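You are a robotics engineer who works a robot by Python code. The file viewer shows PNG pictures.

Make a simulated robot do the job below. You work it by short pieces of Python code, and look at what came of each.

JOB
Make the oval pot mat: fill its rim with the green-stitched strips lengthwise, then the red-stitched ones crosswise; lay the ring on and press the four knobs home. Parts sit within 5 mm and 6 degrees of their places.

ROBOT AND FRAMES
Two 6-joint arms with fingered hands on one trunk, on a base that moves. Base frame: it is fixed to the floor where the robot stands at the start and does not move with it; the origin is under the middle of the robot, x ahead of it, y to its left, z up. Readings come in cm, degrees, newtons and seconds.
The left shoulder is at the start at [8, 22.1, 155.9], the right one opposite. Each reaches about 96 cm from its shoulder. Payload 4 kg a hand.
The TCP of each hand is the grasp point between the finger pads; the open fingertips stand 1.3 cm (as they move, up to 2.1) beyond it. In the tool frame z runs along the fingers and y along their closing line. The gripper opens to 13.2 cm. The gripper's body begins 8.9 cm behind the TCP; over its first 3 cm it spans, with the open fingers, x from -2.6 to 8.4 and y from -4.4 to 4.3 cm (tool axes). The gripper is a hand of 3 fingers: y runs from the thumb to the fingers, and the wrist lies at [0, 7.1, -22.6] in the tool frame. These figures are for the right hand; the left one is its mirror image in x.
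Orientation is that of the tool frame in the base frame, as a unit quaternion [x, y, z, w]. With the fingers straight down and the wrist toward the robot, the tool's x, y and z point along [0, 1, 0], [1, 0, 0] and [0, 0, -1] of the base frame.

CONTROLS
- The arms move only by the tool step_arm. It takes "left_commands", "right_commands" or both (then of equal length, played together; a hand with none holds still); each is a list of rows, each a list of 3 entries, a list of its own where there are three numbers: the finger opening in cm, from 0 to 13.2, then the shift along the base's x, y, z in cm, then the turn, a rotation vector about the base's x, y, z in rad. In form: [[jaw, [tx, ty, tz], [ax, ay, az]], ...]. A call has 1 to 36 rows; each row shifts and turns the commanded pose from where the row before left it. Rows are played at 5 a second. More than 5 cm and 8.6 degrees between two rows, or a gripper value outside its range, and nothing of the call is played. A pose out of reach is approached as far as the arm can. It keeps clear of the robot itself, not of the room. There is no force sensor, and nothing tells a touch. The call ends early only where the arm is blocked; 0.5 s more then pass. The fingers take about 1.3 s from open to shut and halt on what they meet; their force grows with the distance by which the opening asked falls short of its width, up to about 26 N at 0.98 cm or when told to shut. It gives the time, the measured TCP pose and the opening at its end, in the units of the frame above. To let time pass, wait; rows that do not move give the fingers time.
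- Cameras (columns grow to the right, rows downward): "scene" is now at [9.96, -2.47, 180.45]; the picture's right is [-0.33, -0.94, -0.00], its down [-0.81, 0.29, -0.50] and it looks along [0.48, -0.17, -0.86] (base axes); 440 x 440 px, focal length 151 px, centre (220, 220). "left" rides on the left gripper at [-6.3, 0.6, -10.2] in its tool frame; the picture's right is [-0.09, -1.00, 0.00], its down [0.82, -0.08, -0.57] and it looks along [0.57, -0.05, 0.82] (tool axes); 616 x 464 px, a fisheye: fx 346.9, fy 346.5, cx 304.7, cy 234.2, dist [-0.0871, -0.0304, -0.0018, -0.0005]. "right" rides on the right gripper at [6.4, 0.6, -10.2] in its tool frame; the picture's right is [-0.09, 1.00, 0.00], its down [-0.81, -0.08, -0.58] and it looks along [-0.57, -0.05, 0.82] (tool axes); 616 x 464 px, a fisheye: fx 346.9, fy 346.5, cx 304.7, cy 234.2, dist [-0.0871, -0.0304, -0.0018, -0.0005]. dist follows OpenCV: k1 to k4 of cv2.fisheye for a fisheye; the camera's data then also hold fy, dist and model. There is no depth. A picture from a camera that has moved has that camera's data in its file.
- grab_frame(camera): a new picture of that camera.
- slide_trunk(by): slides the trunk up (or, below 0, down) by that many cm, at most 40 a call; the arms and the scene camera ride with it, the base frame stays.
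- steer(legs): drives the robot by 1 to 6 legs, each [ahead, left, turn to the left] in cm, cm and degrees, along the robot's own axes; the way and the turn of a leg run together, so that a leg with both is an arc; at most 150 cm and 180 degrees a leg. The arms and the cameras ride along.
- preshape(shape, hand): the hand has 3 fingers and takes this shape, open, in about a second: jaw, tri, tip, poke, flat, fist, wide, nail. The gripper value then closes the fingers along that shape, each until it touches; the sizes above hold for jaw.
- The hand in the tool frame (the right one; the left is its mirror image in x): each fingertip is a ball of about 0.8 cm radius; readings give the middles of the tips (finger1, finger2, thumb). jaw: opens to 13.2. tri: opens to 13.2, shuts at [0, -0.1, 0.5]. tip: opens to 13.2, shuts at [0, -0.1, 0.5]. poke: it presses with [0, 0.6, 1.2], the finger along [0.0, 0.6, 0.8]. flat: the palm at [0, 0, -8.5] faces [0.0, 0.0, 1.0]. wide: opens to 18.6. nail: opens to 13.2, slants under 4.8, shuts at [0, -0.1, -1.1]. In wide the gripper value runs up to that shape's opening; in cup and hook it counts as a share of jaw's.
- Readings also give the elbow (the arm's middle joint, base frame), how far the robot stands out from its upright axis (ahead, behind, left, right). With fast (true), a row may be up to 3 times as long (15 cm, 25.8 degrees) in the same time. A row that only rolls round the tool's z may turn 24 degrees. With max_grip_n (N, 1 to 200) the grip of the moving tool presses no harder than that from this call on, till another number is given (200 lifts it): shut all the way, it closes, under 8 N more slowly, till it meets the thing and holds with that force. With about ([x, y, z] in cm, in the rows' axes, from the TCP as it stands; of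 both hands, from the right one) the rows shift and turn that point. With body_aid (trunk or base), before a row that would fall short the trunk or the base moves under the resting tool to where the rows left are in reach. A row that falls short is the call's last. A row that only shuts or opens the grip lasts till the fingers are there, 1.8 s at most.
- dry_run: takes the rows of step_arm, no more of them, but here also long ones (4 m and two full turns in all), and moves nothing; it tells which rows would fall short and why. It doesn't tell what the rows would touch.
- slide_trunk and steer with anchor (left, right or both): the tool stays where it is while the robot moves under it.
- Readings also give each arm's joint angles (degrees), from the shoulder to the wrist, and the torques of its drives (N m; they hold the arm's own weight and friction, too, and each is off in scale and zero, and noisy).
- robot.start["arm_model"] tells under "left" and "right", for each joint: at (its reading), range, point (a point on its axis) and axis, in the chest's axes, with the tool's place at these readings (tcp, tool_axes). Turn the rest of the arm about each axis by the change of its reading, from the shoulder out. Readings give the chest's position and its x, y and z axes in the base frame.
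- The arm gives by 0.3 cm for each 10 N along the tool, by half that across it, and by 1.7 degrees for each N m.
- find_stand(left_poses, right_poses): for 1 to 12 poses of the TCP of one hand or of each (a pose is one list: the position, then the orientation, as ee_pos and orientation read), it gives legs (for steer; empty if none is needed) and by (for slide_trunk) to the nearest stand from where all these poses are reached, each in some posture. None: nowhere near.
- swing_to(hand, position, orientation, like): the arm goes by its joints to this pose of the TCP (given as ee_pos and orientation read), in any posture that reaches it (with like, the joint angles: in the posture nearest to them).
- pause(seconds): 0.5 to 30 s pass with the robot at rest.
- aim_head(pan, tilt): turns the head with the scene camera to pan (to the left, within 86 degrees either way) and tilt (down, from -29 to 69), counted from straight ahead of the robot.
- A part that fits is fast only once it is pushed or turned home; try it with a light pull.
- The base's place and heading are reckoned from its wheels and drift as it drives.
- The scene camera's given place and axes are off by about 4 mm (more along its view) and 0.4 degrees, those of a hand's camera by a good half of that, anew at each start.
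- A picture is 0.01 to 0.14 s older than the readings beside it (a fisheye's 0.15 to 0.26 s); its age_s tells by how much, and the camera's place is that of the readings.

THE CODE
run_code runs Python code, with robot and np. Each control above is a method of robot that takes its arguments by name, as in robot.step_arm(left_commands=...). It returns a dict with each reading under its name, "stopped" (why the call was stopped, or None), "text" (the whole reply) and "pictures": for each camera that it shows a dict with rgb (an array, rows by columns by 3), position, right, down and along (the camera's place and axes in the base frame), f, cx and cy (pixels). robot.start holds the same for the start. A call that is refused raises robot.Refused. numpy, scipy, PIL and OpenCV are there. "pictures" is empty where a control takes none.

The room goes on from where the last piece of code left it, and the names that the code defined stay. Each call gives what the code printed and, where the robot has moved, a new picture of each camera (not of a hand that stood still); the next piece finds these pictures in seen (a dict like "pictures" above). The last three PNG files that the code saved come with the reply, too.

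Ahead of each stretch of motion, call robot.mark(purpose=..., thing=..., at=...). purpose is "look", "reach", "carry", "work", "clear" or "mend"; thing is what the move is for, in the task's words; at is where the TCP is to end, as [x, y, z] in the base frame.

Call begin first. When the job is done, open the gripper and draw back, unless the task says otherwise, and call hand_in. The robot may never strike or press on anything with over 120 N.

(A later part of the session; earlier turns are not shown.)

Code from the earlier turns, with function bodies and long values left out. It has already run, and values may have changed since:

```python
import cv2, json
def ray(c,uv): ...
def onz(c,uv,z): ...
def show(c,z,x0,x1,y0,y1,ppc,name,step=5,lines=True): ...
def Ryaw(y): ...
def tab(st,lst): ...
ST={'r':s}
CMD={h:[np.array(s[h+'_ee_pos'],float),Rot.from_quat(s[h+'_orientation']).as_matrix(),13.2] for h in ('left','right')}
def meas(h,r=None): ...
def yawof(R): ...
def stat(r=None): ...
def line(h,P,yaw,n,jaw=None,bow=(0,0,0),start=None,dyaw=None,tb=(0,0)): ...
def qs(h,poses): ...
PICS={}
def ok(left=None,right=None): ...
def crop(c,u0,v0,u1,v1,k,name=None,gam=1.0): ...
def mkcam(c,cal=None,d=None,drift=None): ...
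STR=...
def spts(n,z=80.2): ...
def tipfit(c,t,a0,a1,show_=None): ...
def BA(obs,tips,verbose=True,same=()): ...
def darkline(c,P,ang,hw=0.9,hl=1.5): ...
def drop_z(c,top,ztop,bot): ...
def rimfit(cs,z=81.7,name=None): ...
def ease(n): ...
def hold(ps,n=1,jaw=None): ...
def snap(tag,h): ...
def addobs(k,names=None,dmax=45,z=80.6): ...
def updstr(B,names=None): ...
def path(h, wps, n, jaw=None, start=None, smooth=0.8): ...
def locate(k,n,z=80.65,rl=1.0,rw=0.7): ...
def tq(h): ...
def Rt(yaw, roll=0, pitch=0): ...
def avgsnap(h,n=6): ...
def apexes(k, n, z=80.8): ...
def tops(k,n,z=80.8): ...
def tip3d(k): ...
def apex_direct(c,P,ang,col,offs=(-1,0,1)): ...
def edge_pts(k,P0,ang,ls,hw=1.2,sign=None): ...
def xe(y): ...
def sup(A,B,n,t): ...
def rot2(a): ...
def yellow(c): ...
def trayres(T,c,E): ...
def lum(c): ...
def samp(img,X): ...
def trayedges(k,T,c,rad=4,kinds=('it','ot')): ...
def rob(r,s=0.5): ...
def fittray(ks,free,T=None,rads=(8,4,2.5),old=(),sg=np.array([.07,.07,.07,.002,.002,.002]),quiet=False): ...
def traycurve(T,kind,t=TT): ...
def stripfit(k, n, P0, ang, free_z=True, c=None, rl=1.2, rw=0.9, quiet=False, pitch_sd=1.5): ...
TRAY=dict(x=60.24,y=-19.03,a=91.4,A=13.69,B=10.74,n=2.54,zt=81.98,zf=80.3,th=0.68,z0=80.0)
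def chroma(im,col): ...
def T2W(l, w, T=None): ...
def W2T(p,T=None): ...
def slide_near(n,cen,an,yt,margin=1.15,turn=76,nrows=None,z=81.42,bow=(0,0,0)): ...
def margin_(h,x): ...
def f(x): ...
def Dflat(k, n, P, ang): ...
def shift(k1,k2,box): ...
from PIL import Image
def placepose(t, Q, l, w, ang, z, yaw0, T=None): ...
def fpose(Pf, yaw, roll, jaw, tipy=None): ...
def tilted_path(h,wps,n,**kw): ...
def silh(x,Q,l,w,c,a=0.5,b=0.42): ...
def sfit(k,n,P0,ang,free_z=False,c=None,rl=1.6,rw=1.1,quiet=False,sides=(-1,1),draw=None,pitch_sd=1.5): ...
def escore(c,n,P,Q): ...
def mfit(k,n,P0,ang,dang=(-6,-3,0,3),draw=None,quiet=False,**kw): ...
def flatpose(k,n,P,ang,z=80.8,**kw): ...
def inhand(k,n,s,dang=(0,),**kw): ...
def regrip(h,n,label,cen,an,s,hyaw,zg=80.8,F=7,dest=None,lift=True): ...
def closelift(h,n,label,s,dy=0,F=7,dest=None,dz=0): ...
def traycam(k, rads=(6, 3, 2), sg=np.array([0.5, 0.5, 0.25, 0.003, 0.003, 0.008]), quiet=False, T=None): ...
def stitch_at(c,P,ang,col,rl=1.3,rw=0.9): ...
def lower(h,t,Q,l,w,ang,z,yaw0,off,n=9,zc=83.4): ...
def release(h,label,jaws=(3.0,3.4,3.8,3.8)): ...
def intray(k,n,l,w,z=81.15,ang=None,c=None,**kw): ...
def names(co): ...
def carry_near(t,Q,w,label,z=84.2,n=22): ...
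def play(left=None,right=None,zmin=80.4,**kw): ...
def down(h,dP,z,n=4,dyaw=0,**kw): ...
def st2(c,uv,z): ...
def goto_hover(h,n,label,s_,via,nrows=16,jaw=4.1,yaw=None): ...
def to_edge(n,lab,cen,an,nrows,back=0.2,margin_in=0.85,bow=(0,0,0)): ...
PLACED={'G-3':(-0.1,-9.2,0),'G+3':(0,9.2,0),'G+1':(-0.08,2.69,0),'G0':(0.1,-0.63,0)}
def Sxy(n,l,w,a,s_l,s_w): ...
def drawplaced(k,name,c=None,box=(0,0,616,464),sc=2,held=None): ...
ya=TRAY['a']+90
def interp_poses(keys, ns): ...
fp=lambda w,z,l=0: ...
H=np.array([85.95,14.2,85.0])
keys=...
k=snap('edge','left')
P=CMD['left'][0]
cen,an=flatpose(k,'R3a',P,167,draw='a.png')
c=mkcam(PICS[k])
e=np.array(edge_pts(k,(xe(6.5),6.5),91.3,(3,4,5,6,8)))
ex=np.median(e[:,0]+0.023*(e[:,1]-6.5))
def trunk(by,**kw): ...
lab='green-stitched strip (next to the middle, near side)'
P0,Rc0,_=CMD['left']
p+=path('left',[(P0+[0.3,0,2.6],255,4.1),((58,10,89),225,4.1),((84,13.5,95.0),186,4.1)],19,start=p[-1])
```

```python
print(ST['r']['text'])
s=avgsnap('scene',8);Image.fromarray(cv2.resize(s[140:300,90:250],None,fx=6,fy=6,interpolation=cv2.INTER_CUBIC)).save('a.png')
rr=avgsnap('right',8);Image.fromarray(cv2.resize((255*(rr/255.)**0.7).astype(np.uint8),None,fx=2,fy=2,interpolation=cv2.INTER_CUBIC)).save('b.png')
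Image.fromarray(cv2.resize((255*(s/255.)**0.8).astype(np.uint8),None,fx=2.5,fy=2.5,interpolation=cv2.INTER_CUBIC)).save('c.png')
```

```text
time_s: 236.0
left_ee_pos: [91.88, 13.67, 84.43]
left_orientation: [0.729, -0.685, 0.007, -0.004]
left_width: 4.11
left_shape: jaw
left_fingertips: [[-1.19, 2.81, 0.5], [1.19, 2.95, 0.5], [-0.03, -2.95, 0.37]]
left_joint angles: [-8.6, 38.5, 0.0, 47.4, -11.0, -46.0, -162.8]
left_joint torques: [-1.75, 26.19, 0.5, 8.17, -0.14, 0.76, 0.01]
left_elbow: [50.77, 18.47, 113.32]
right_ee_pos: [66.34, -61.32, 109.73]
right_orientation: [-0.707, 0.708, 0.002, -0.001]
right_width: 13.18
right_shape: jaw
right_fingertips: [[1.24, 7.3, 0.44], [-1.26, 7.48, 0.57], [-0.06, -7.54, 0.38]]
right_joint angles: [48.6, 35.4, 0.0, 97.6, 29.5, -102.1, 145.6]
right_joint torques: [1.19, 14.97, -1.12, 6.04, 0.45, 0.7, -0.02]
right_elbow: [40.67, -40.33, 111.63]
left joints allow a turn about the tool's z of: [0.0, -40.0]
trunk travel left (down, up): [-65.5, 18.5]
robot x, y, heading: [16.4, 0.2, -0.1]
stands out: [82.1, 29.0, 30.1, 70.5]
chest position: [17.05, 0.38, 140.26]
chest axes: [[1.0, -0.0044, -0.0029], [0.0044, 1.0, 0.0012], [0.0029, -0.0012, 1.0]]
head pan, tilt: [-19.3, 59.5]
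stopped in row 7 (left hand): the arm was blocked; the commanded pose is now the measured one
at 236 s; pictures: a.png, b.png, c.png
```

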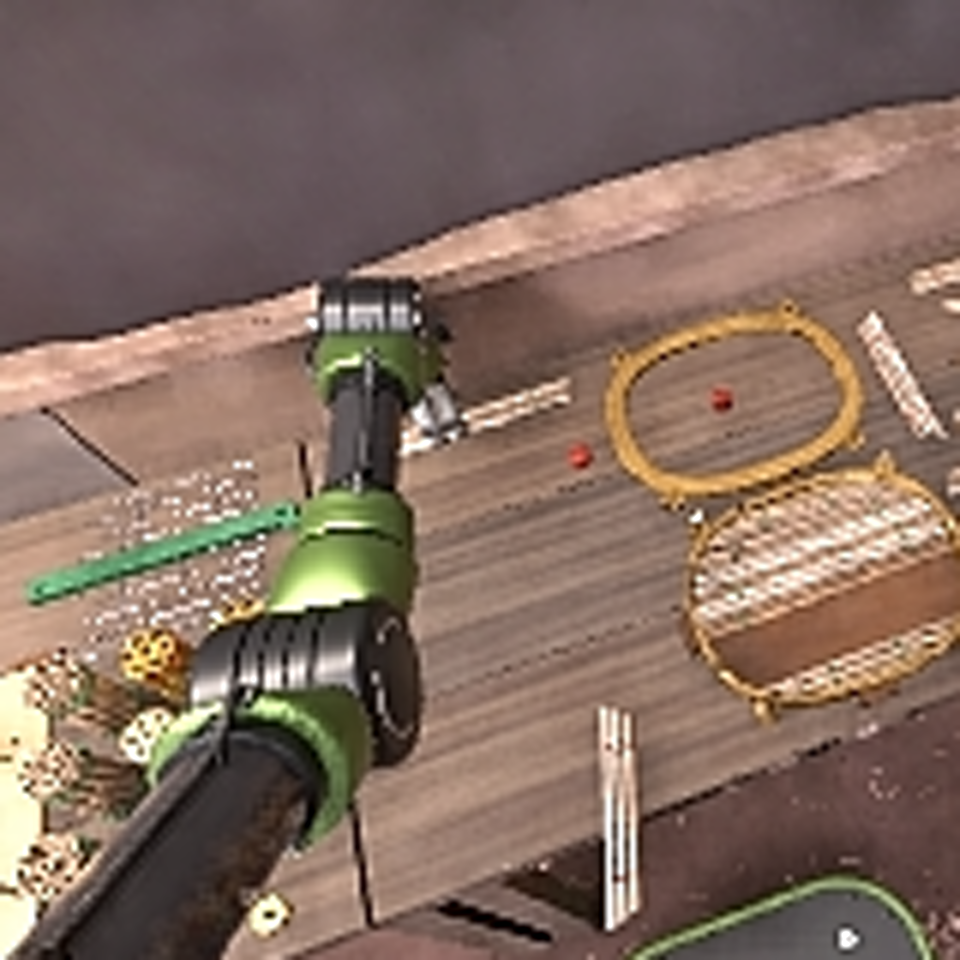

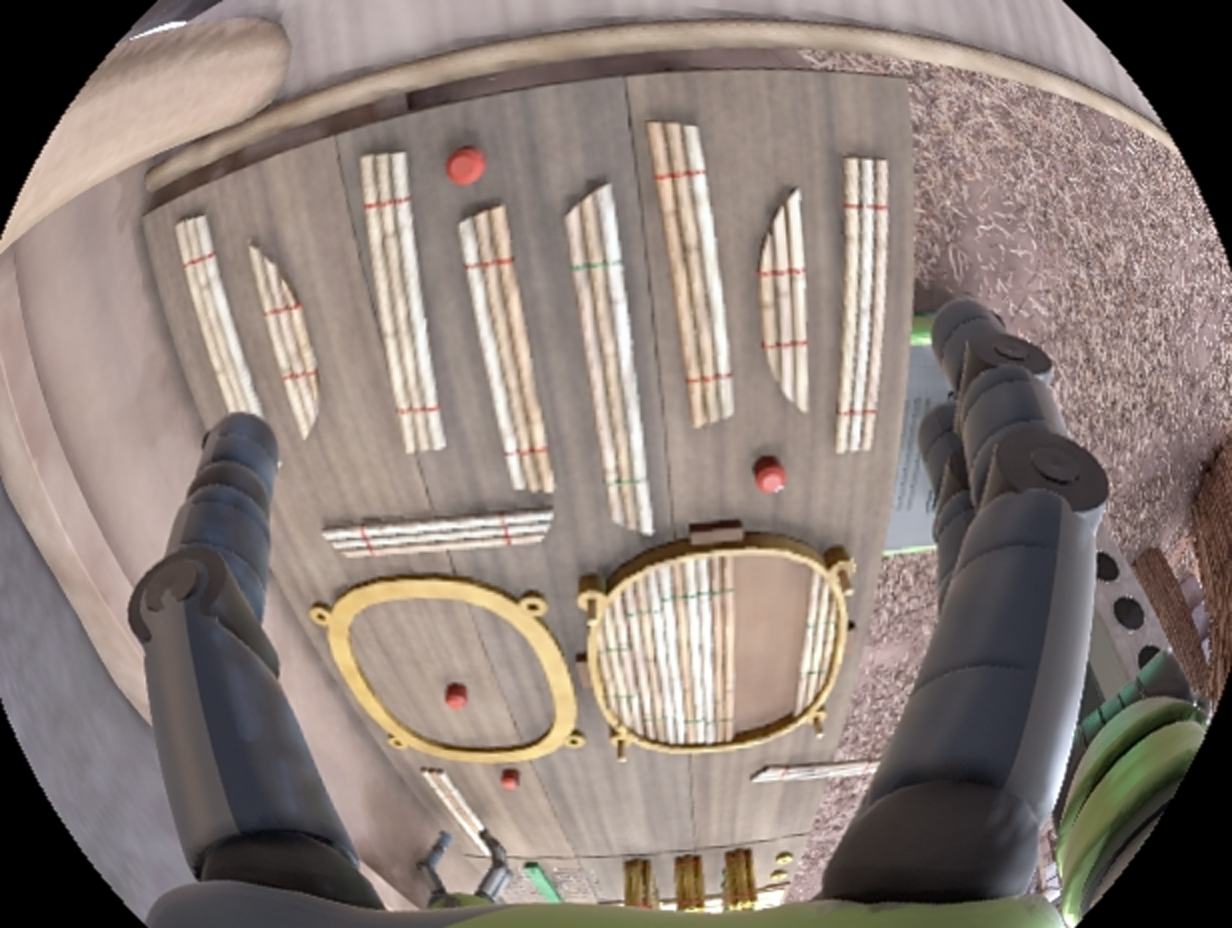

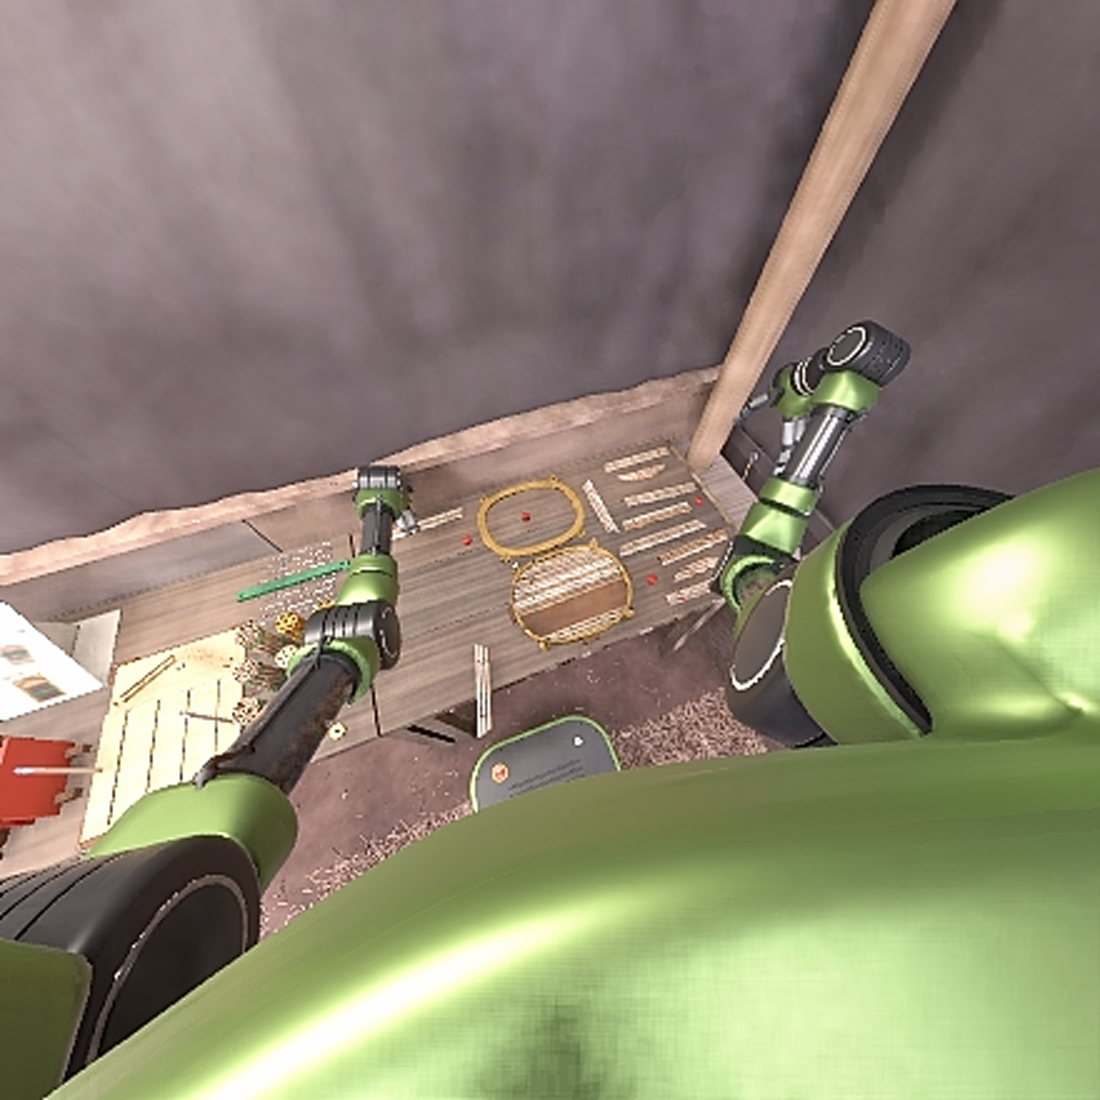

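```python
cs=robot.grab_frame(camera='scene')['pictures']['scene'];k=snap('W1','right');cr=mkcam(PICS[k]);cl=mkcam(PICS[snap('W1','left')])
def xz_line(c,uv):
    d=ray(c,np.array(uv,float));p=np.array(c['position']);return np.array([p[0]+0.026*p[1],p[2]]),np.array([d[0]+0.026*d[1],d[2]])
def inter(a,b):
    t=np.linalg.solve(np.c_[a[1],-b[1]],b[0]-a[0]);return (a[0]+t[0]*a[1]).round(1)
for nm,us,ur in (('dark line',[(161.7,190),(240,168.3)],[(8,140),(30,240),(60,318)]),('ledge top',[(160,180.8),(240,158)],[(2,245),(35,310),(68,358)])):
    for u in us: print(nm,u,[inter(xz_line(cs,u),xz_line(cr,v)).tolist() for v in ur])
print(cs['position'],cr['position'])
l_=avgsnap('left',6);Image.fromarray(cv2.resize((255*(l_/255.)**0.8).astype(np.uint8),None,fx=2,fy=2,interpolation=cv2.INTER_CUBIC)).save('a.png')
crop(dict(rgb=rr),0,100,260,464,4,'b.png',gam=0.6)
for uv in [(455,5),(435,120),(412,200),(345,365)]: print(onz(cl,np.array(uv,float),80).round(1))
```

```text
dark line (161.7, 190) [[91.6, 100.3], [88.2, 103.7], [84.0, 107.9]]
dark line (240, 168.3) [[92.4, 99.8], [88.8, 103.3], [84.4, 107.6]]
ledge top (160, 180.8) [[94.6, 104.2], [94.4, 104.4], [93.6, 105.2]]
ledge top (240, 158) [[98.4, 102.3], [98.1, 102.6], [97.1, 103.4]]
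[ 26.46  -2.02 164.87] [ 65.49220757 -67.67505957 120.07530007]
[97.3 23.2 80. ]
[97.5 16.9 80. ]
[97.6 12.6 80. ]
[97.6 -2.2 80. ]
at 236 s; pictures: a.png, b.png
```

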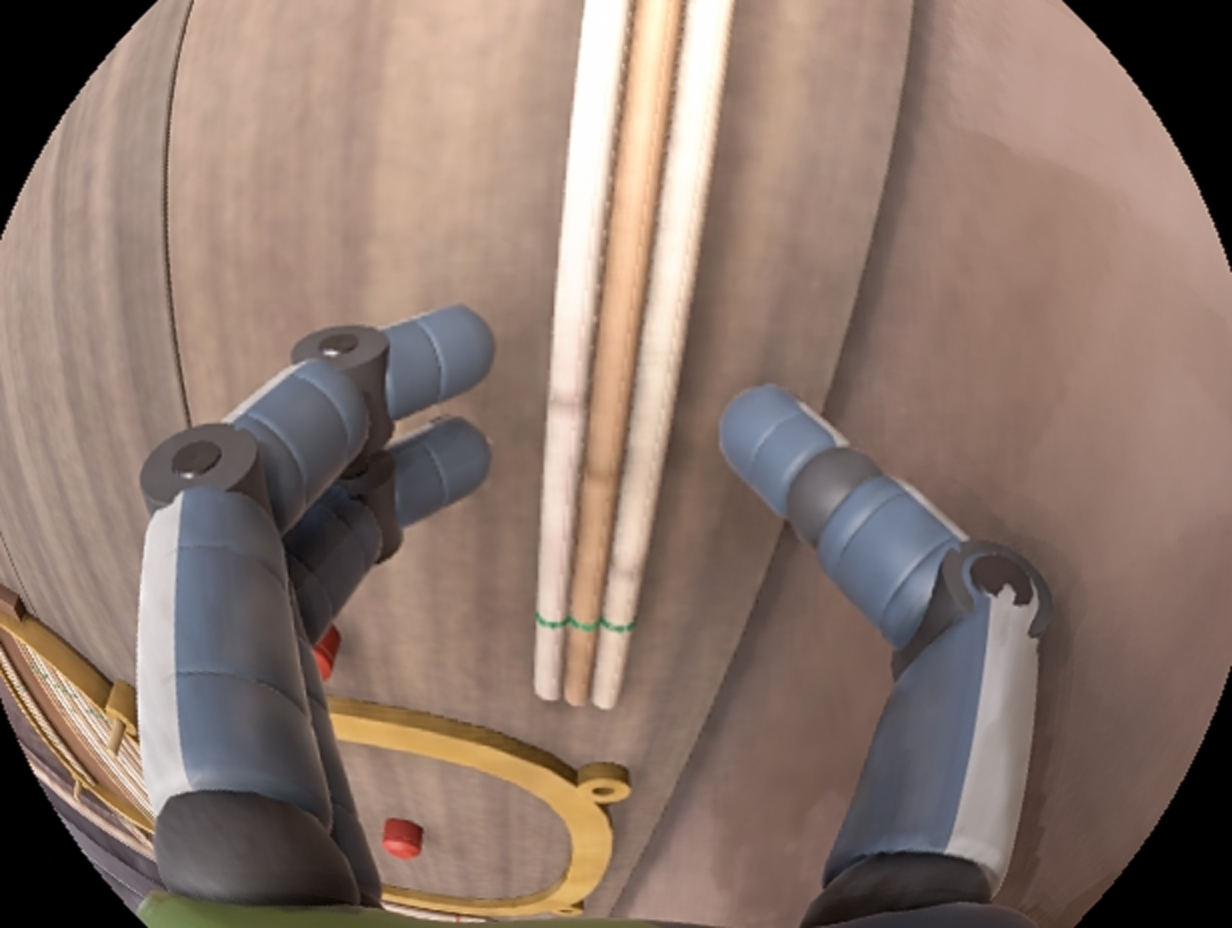

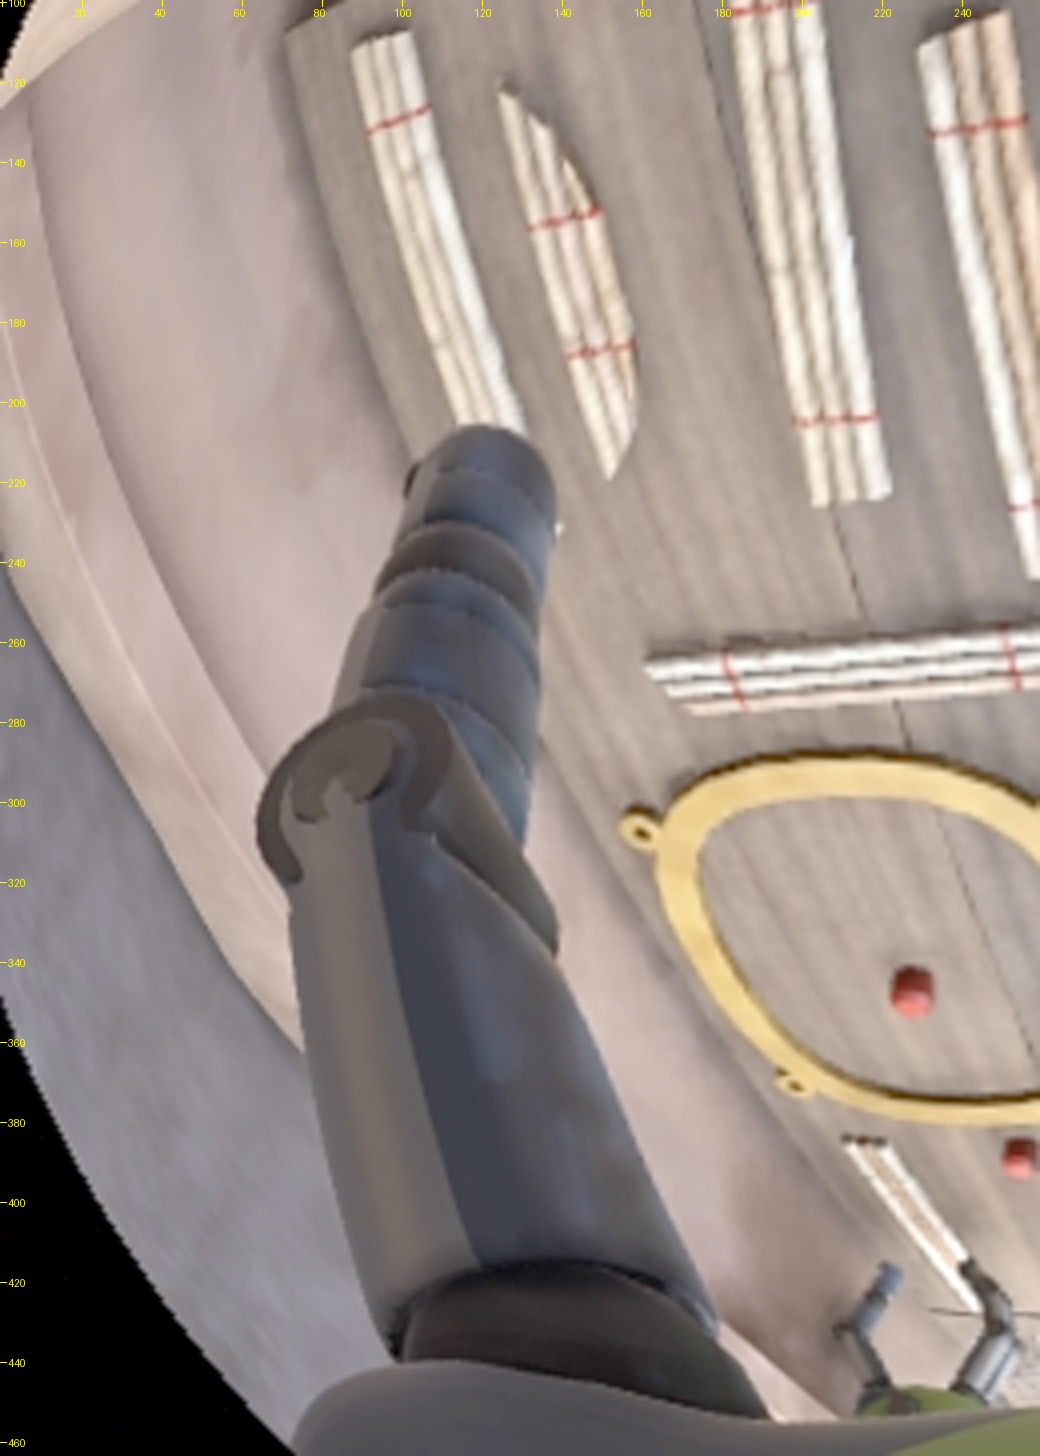

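```python
for nm,us,ur in (('dark line',[(161.7,190),(240,168.3)],[(15,175),(40,240),(62,283)]),):
    for u in us: print(nm,u,[inter(xz_line(cs,u),xz_line(cr,v)).tolist() for v in ur])
cen,an=flatpose('W1_l','G-1',(92.2,13.6),93,dang=(0,));print(cen,an,CMD['left'][0])
P0,Rc0,_=CMD['left'];Rn=Ryaw(an+90)
tgt=np.array([P0[0]-1.6,cen[1]-0.1,83.2])
keys=[(P0,Rc0,4.1),(P0+[-0.9,0,0],Rn,4.3),(tgt+[0,0,0.9],Rn,6.0),(tgt,Rn,7.0)]
p=hold(interp_poses(keys,[1,2,2]),1)
robot.mark(purpose='mend',thing='green-stitched strip by the wall: back off the wall and come at it with a wider opening',at=tgt.round(1).tolist())
if ok(p):
    play(p);tq('left');print(ST['r']['stands out']);k=snap('H2','left');cen,an=flatpose(k,'G-1',(92.2,13.6),93,dang=(0,));print(cen,an)
```

```text
dark line (161.7, 190) [[91.8, 100.1], [92.9, 99.0], [92.8, 99.1]]
dark line (240, 168.3) [[92.6, 99.6], [93.7, 98.4], [93.7, 98.5]]
score 0.35 W1_l G-1 top centre [92.14 13.56 80.8 ] ang 93.05 pitch 0.00 roll -0.00 stitches 1 edges 69 med 0.45 mad 0.45
[92.19964337 13.6571959  80.79999018] 93.05183936752911 [91.88 13.67 84.43]
left cmd [90.28 13.56 83.2 ] meas [90.12, 13.44, 83.34] tilt [-0.2  0.3] w 6.96 tips [[-1.19, 4.38, 0.55], [1.2, 4.28, 0.49], [-0.01, -4.43, 0.41]] tq [-1.86, 21.66, 0.48, 6.93, -0.02, 0.31, 0.06] t 237.9
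[81.0, 29.0, 30.1, 70.5]
score 0.35 H2_l G-1 top centre [92.13 13.49 80.8 ] ang 93.02 pitch -0.00 roll 0.00 stitches 1 edges 69 med 0.48 mad 0.48
[92.34223987 13.60178301 80.79998326] 93.02485570538698
at 238 s; pictures: scene, left
```

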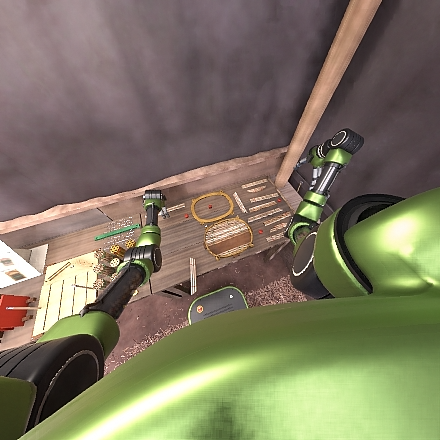

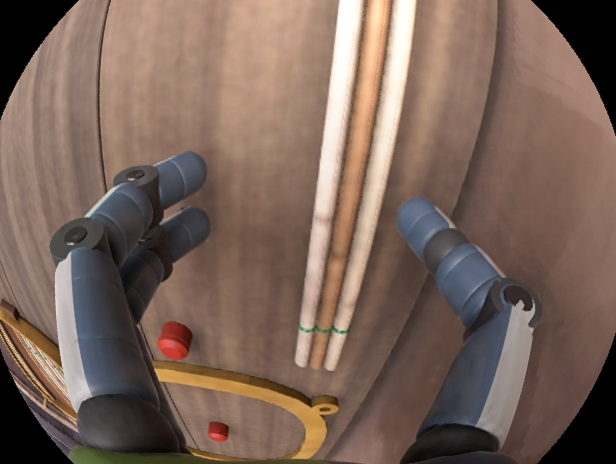

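```python
P0,Rn,_=CMD['left'];P=np.array([P0[0]+0.25,P0[1]-0.1,81.33])
a=[(np.r_[P[:2],z],Rn,7.0) for z in (82.7,82.0,81.5,81.33)]
b=[(P,Rn,j) for j in (6.2,5.4,4.6,3.8,0)]
end=np.array([xe(20)+0.85,20,81.42])
s1=path('left',[((87,14.6,81.36),208,0),((78,16,81.4),228,0),((60,18.5,81.42),247,0),(end,259,0)],27,start=b[-1])
print(min(margin_('left',x) for x in qs('left',a+b+s1)))
if ok(a+b+s1):
    robot.mark(purpose='reach',thing=lab,at=P.round(1).tolist())
    play(a+b,max_grip_n=4);tq('left');k=snap('H3','left');print(flatpose(k,'G-1',P,93,dang=(-3,0,3)))
```

```text
9.4
left cmd [90.53 13.46 81.33] meas [90.27, 13.35, 81.49] tilt [-0.2  0.3] w 2.68 tips [[-1.25, 2.19, 0.48], [1.19, 2.18, 0.44], [0.04, -1.99, 0.39]] tq [-1.15, 21.57, 0.76, 6.53, -0.11, 0.14, -0.03] t 241.8
score 0.35 H3_l G-1 top centre [90.16 13.31 80.8 ] ang 92.92 pitch 0.00 roll -0.00 stitches 1 edges 58 med 0.29 mad 0.30
(array([90.44213984, 13.4895083 , 80.79998892]), np.float64(92.91721674143324))
at 242 s; pictures: scene, left
```

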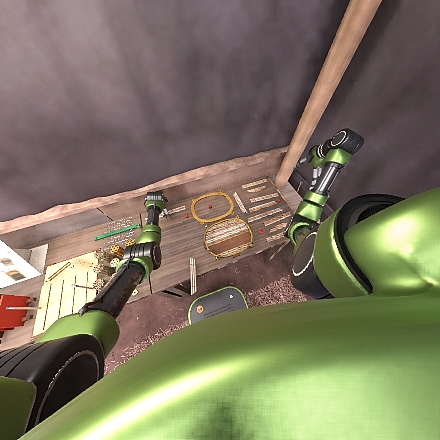

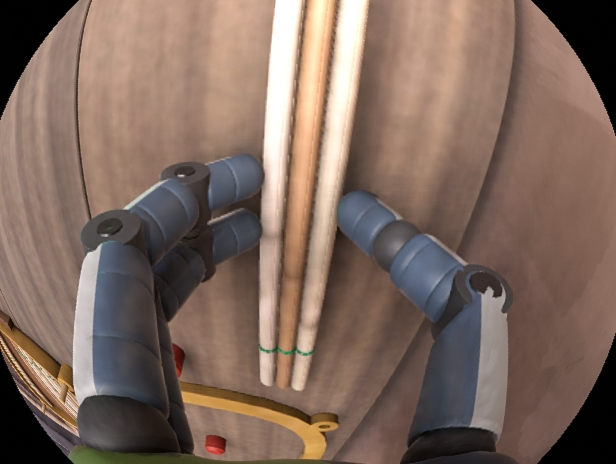

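```python
CMD['left'][0]=CMD['left'][0]+[-0.38,-0.08,0.18]
end=np.array([xe(20)+0.85,20,81.42])
p=hold(path('left',[((86.8,14.5,81.48),208,0),((78,16,81.45),228,0),((60,18.5,81.42),247,0),(end,259,0)],27),1)
if ok(p):
    robot.mark(purpose='carry',thing=lab+', to the table edge for a deeper grip',at=end.round(1).tolist())
    play(p);tq('left')
    k=snap('edge','left');P=CMD['left'][0];cen,an=flatpose(k,'G-1',P+[.2,0,0],166,draw='a.png');c=mkcam(PICS[k])
    e=np.array(edge_pts(k,(xe(20),20),91.3,(3,4,5,6,7)));ex=np.median(e[:,0]+0.023*(e[:,1]-20));print(cen,an,c['tcp'],e.tolist(),ex,'margin',cen[0]+c['tcp'][0]-P[0]-ex)
```

```text
left cmd [45.44 20.   81.42] meas [45.85, 19.95, 81.63] tilt [0.2 0.1] w 2.57 tips [[-1.17, 1.88, 0.45], [1.19, 2.2, 0.38], [0.0, -1.89, 0.32]] tq [-1.25, -4.39, 0.38, 2.68, 0.51, -0.94, -0.33] t 247.8
score 0.35 edge_l G-1 top centre [46.22 19.86 80.8 ] ang 159.29 pitch 0.00 roll 0.00 stitches 1 edges 57 med 0.41 mad 0.41
[45.72654984 19.88070119 80.79999012] 159.288796320347 [45.93351391 19.97846361 81.63977324] [[44.58, 23.0], [43.47, 23.98], [44.53, 25.0], [44.51, 26.0], [44.49, 27.0]] 44.647999999999996 margin 1.5720637511625455
at 248 s; pictures: scene, left, a.png
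```

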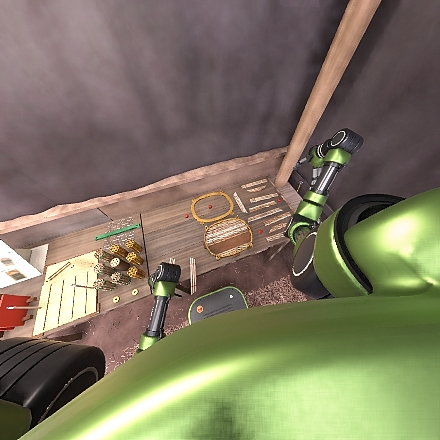

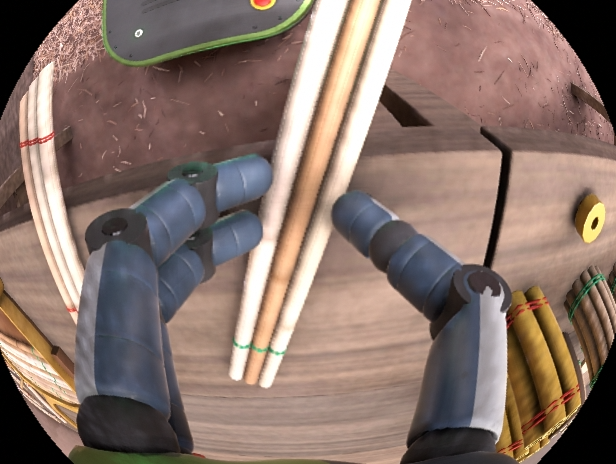

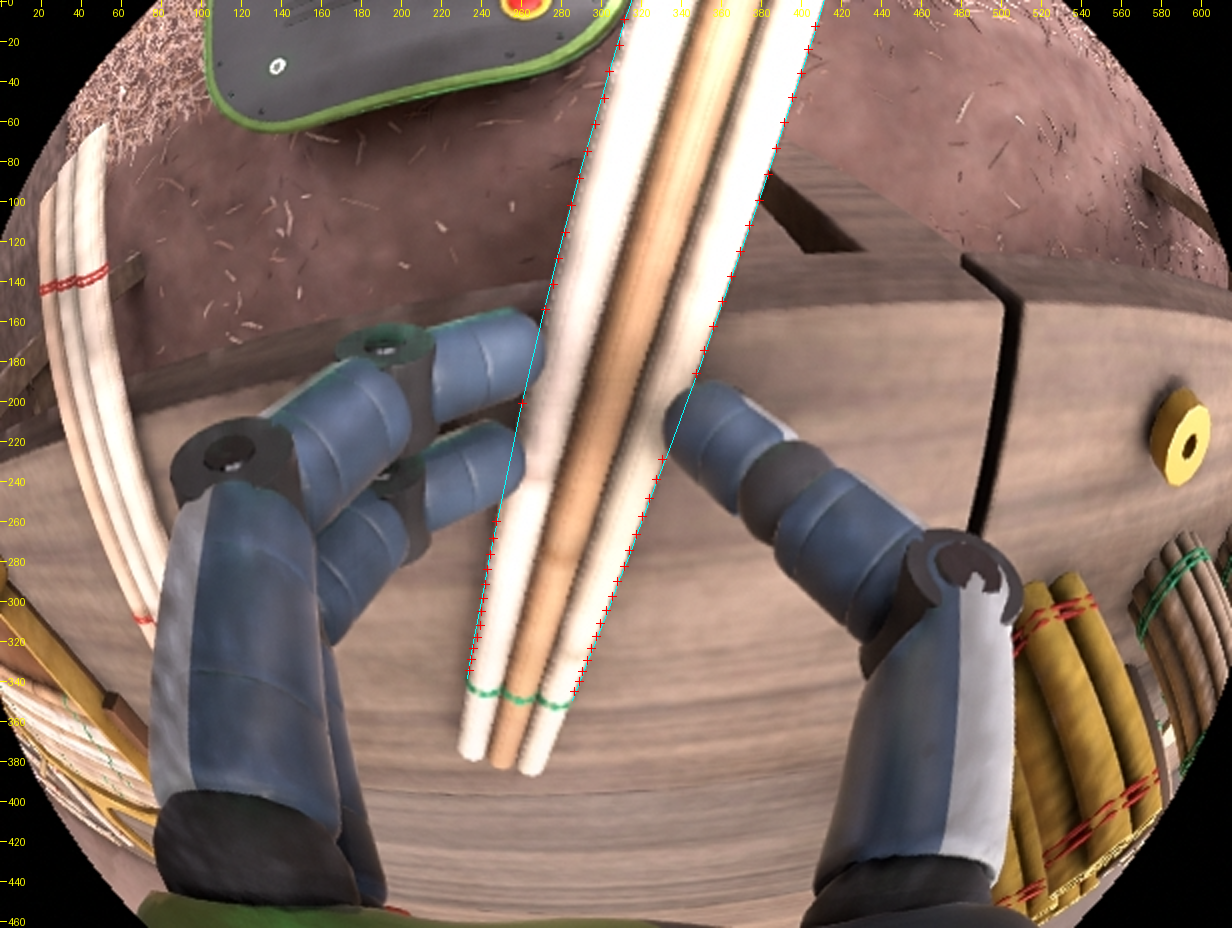

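```python
P=CMD['left'][0]+[-0.35,0,-0.03]
p=hold(line('left',P,268,3,jaw=0),1);print(min(margin_('left',x) for x in qs('left',p)))
if ok(p):
    play(p);tq('left');k=snap('edge','left');r_=mfit(k,'G-1',(45.8,19.9,80.8),168,draw='a.png');c=r_[2];an=np.degrees(np.arctan2(r_[1][1,0],r_[1][0,0]));cen=r_[0]-[0.1,-0.05,0]
    e=np.array(edge_pts(k,(xe(20),20),91.3,(3,4,5,6,7)));ex=np.median(e[:,0]+0.023*(e[:,1]-20));print(cen,an,c['tcp'],ex,'margin',r_[0][0]-ex)
```

```text
6.1
left cmd [45.09 20.   81.39] meas [45.28, 19.92, 81.68] tilt [ 0.1 -0. ] w 2.57 tips [[-1.17, 1.88, 0.45], [1.09, 2.17, 0.54], [0.01, -1.9, 0.35]] tq [-1.13, -1.85, 0.61, 2.92, 0.54, -0.68, -0.17] t 248.8
score 0.35 edge_l G-1 top centre [45.6  19.87 80.8 ] ang 167.84 pitch -0.00 roll 0.00 stitches 1 edges 57 med 0.49 mad 0.50
[45.50341935 19.91569051 80.79998389] 167.84416250345382 [45.30239987 19.93313516 81.64648983] 44.32477 margin 1.2786493524311098
at 249 s; pictures: scene, left, a.png
```

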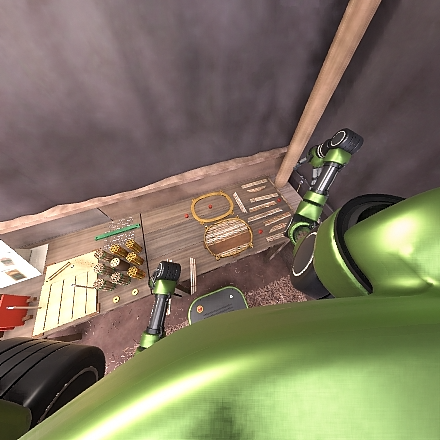

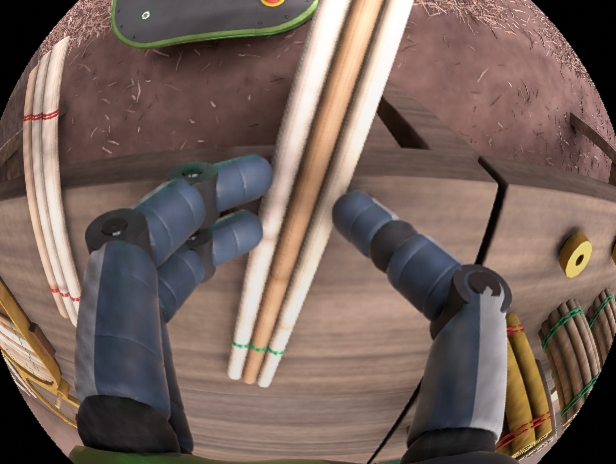

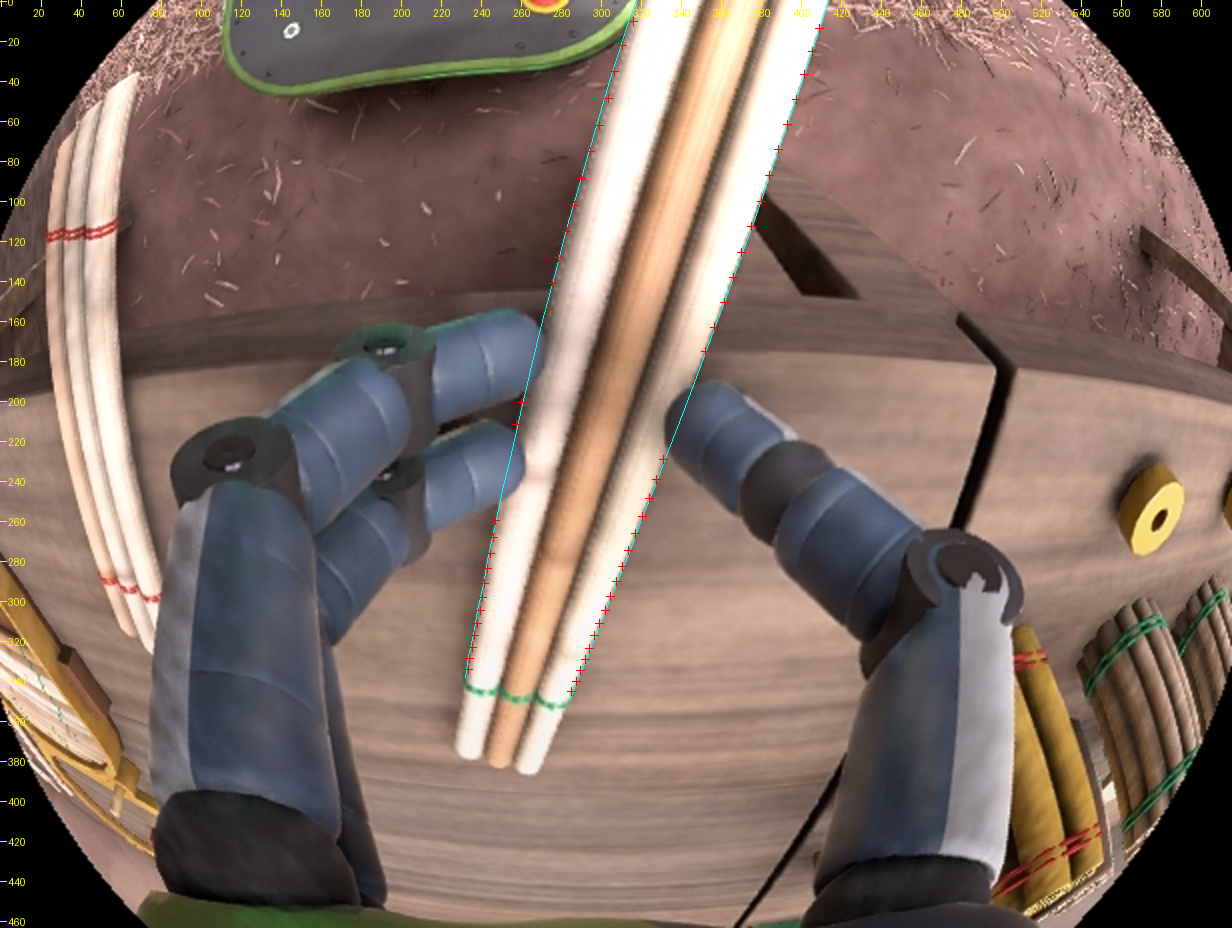

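```python
def regrip(h,n,label,cen,an,s,hyaw,zg=80.8,F=7,dest=None,sgn=1):
    # sgn=1: the strip's middle lies away from the hand camera
    P0,Rc0,_=CMD[h];u=np.array([np.cos(np.radians(an)),np.sin(np.radians(an)),0]);cen=np.array([cen[0],cen[1],0.])
    G_=cen+s*u;G_[2]=zg
    p=[(P0,Rc0,3.8)]
    p+=path(h,[((*(cen+(s-0.2)*u)[:2],P0[2]),hyaw,3.8),(G_,hyaw,3.8)],6,start=p[-1],smooth=0.5)
    p=hold(p,1)
    if not ok(**{h:p}): return
    robot.mark(purpose='reach',thing=label,at=G_.round(1).tolist())
    play(**{h:p},max_grip_n=F);tq(h);k=snap('tmp',h);r=inhand(k,n,s*sgn,dang=(-2,0,2));zm=(mkcam(PICS[k])['tcp'][2]+meas(h)[0][2])/2;print('z',zm)
    if abs(r[0][1])>0.4 or abs(abs(r[0][0])-s)>0.7 or not -0.1<r[0][2]<0.45 or not 80.62<zm<80.97: print('CHECK');return
    return closelift(h,n,label,s*sgn,r[0][1],F,dest)
r=regrip('left','G-1',lab,cen,an,3.1,an+90,dest=[57,-16,82.7])
```

```text
left cmd [42.47 20.57 80.8 ] meas [42.63, 20.42, 80.85] tilt [-0.3  0. ] w 3.69 tips [[-1.21, 2.7, 0.5], [1.21, 2.74, 0.48], [-0.02, -2.72, 0.38]] tq [-1.45, -2.12, 0.29, 6.04, -0.39, -0.24, 0.03] t 251.4
tmp_l G-1 in hand: top centre (tool) [2.75 0.02 0.02] yaw off -1.50 pitch 0.28 roll 0.27 stitches 2
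z 80.85428355091781
left cmd [42.47 20.55 80.8 ] meas [42.62, 20.43, 80.84] tilt [-0.3  0. ] w 2.82 tips [[-1.15, 2.14, 0.52], [1.18, 2.26, 0.48], [-0.02, -2.12, 0.32]] tq [-1.33, -1.27, 0.42, 5.92, -0.53, -0.19, -0.04] t 252.8
tmp1_l G-1 in hand: top centre (tool) [ 2.79  0.03 -0.06] yaw off -0.56 pitch 0.05 roll 0.35 stitches 2
left cmd [42.47 20.55 81.8 ] meas [42.66, 20.5, 81.85] tilt [-0.2  0.1] w 2.78 tips [[-1.15, 2.14, 0.52], [1.19, 2.02, 0.57], [0.01, -2.16, 0.33]] tq [-1.03, -0.6, 0.63, 5.91, -0.47, -0.27, -0.06] t 254.4
tmp2_l G-1 in hand: top centre (tool) [ 2.78  0.03 -0.13] yaw off -0.64 pitch 0.82 roll -0.33 stitches 2
at 254 s; pictures: scene, left
```

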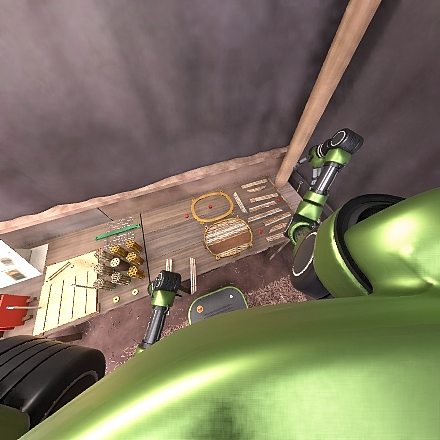

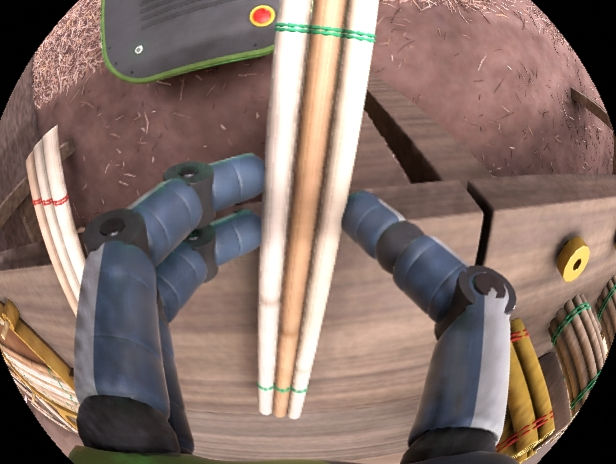

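```python
t,Q=r
P,yaw=placepose(t,Q,0,-2.92,TRAY['a'],83.6,180);P[:2]-=[0.15,-0.05];P0=CMD['left'][0];y0=yawof(CMD['left'][1])%360
p=path('left',[(P0+[.5,-.3,2.2],y0-5,0),((49,8,86.8),218,0),(P+[-0.3,3,2.9],yaw+1,0),(P,yaw,0)],24);p=hold(p,1)
print('margin',min(margin_('left',x) for x in qs('left',p)),P,yaw)
if ok(p):
    robot.mark(purpose='carry',thing=lab,at=[round(P[0],1),round(P[1],1),82.7]);play(p);tq('left')
    k=snap('H4','left');PICS[k]['rgb']=avgsnap('left',4);c=mkcam(PICS[k]);print(W2T(c['tcp']+c['R']@t));drawplaced(k,'a.png',box=(150,0,490,430),sc=3,held=('G-1',t,Q))
```

```text
margin 11.8 [ 57.05528192 -16.2982868   83.6       ] 182.1868393201627
left cmd [ 57.06 -16.3   83.6 ] meas [57.28, -16.45, 83.55] tilt [-0.2 -0.1] w 2.78 tips [[-1.15, 2.14, 0.52], [1.19, 2.02, 0.57], [0.01, -2.16, 0.33]] tq [-0.66, 14.12, 0.87, 6.84, -0.33, 0.06, -0.07] t 259.9
[-0.09642634 -2.92845907]
at 260 s; pictures: scene, left, a.png
```

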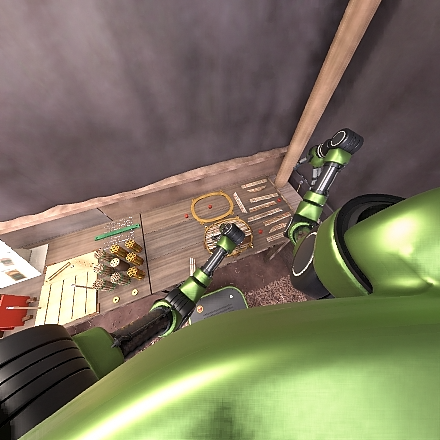

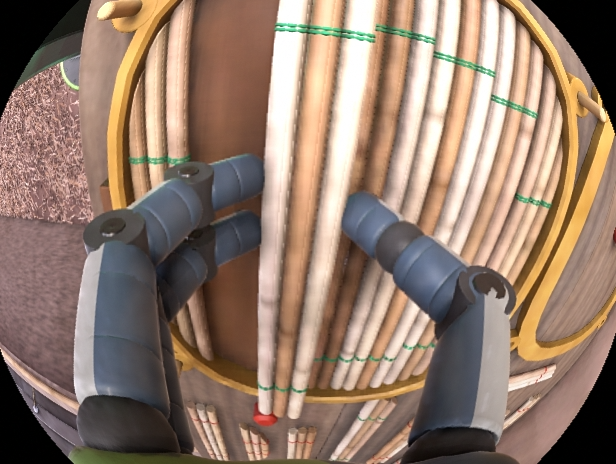

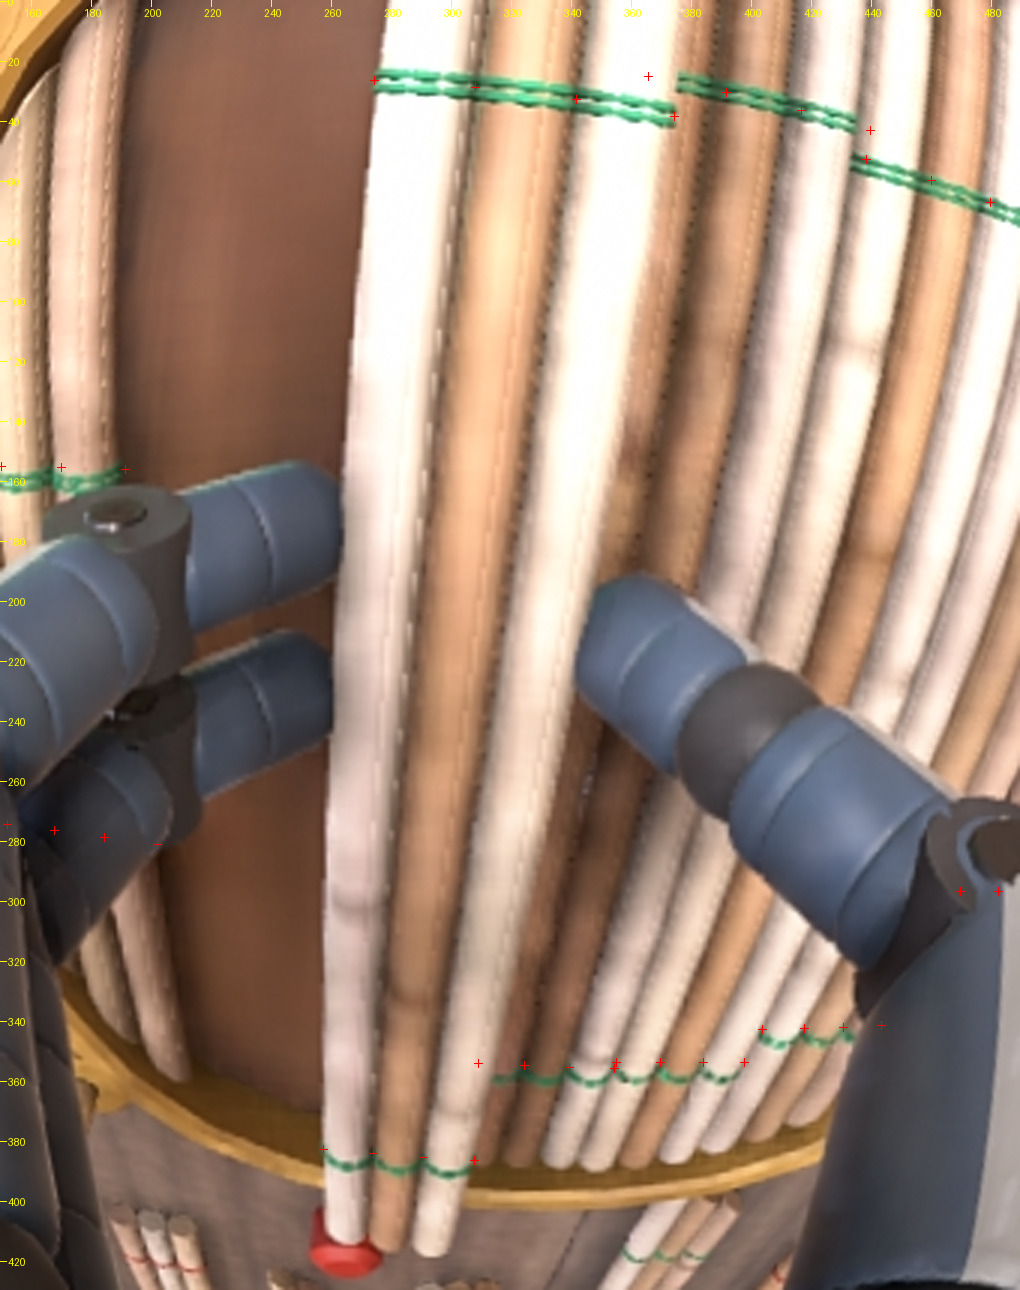

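```python
down('left',(-0.05,0.06),82.8,n=3)
release('left',lab)
k=snap('H5','left');PICS[k]['rgb']=avgsnap('left',4);print(intray(k,'G-1',0,-2.95,81.2,rl=0.45,rw=0.25,sides=(1,)));PLACED['G-1']=(0,-2.95,0);drawplaced(k,'a.png',box=(100,0,490,430),sc=3)
```

```text
left cmd [ 57.01 -16.24  82.8 ] meas [57.28, -16.19, 82.75] tilt [-0.2 -0. ] w 2.76 tips [[-1.15, 2.14, 0.52], [1.19, 2.02, 0.57], [0.01, -2.16, 0.33]] tq [-1.36, 14.0, 0.11, 5.78, -0.27, 0.2, 0.04] t 260.8
H5_l G-1 l,w [ 0.02 -3.19] z 81.20 ang off -0.82 pitch -0.00 stitches 2
[ 0.02474088 -3.19452094]
at 263 s; pictures: scene, left, a.png
```

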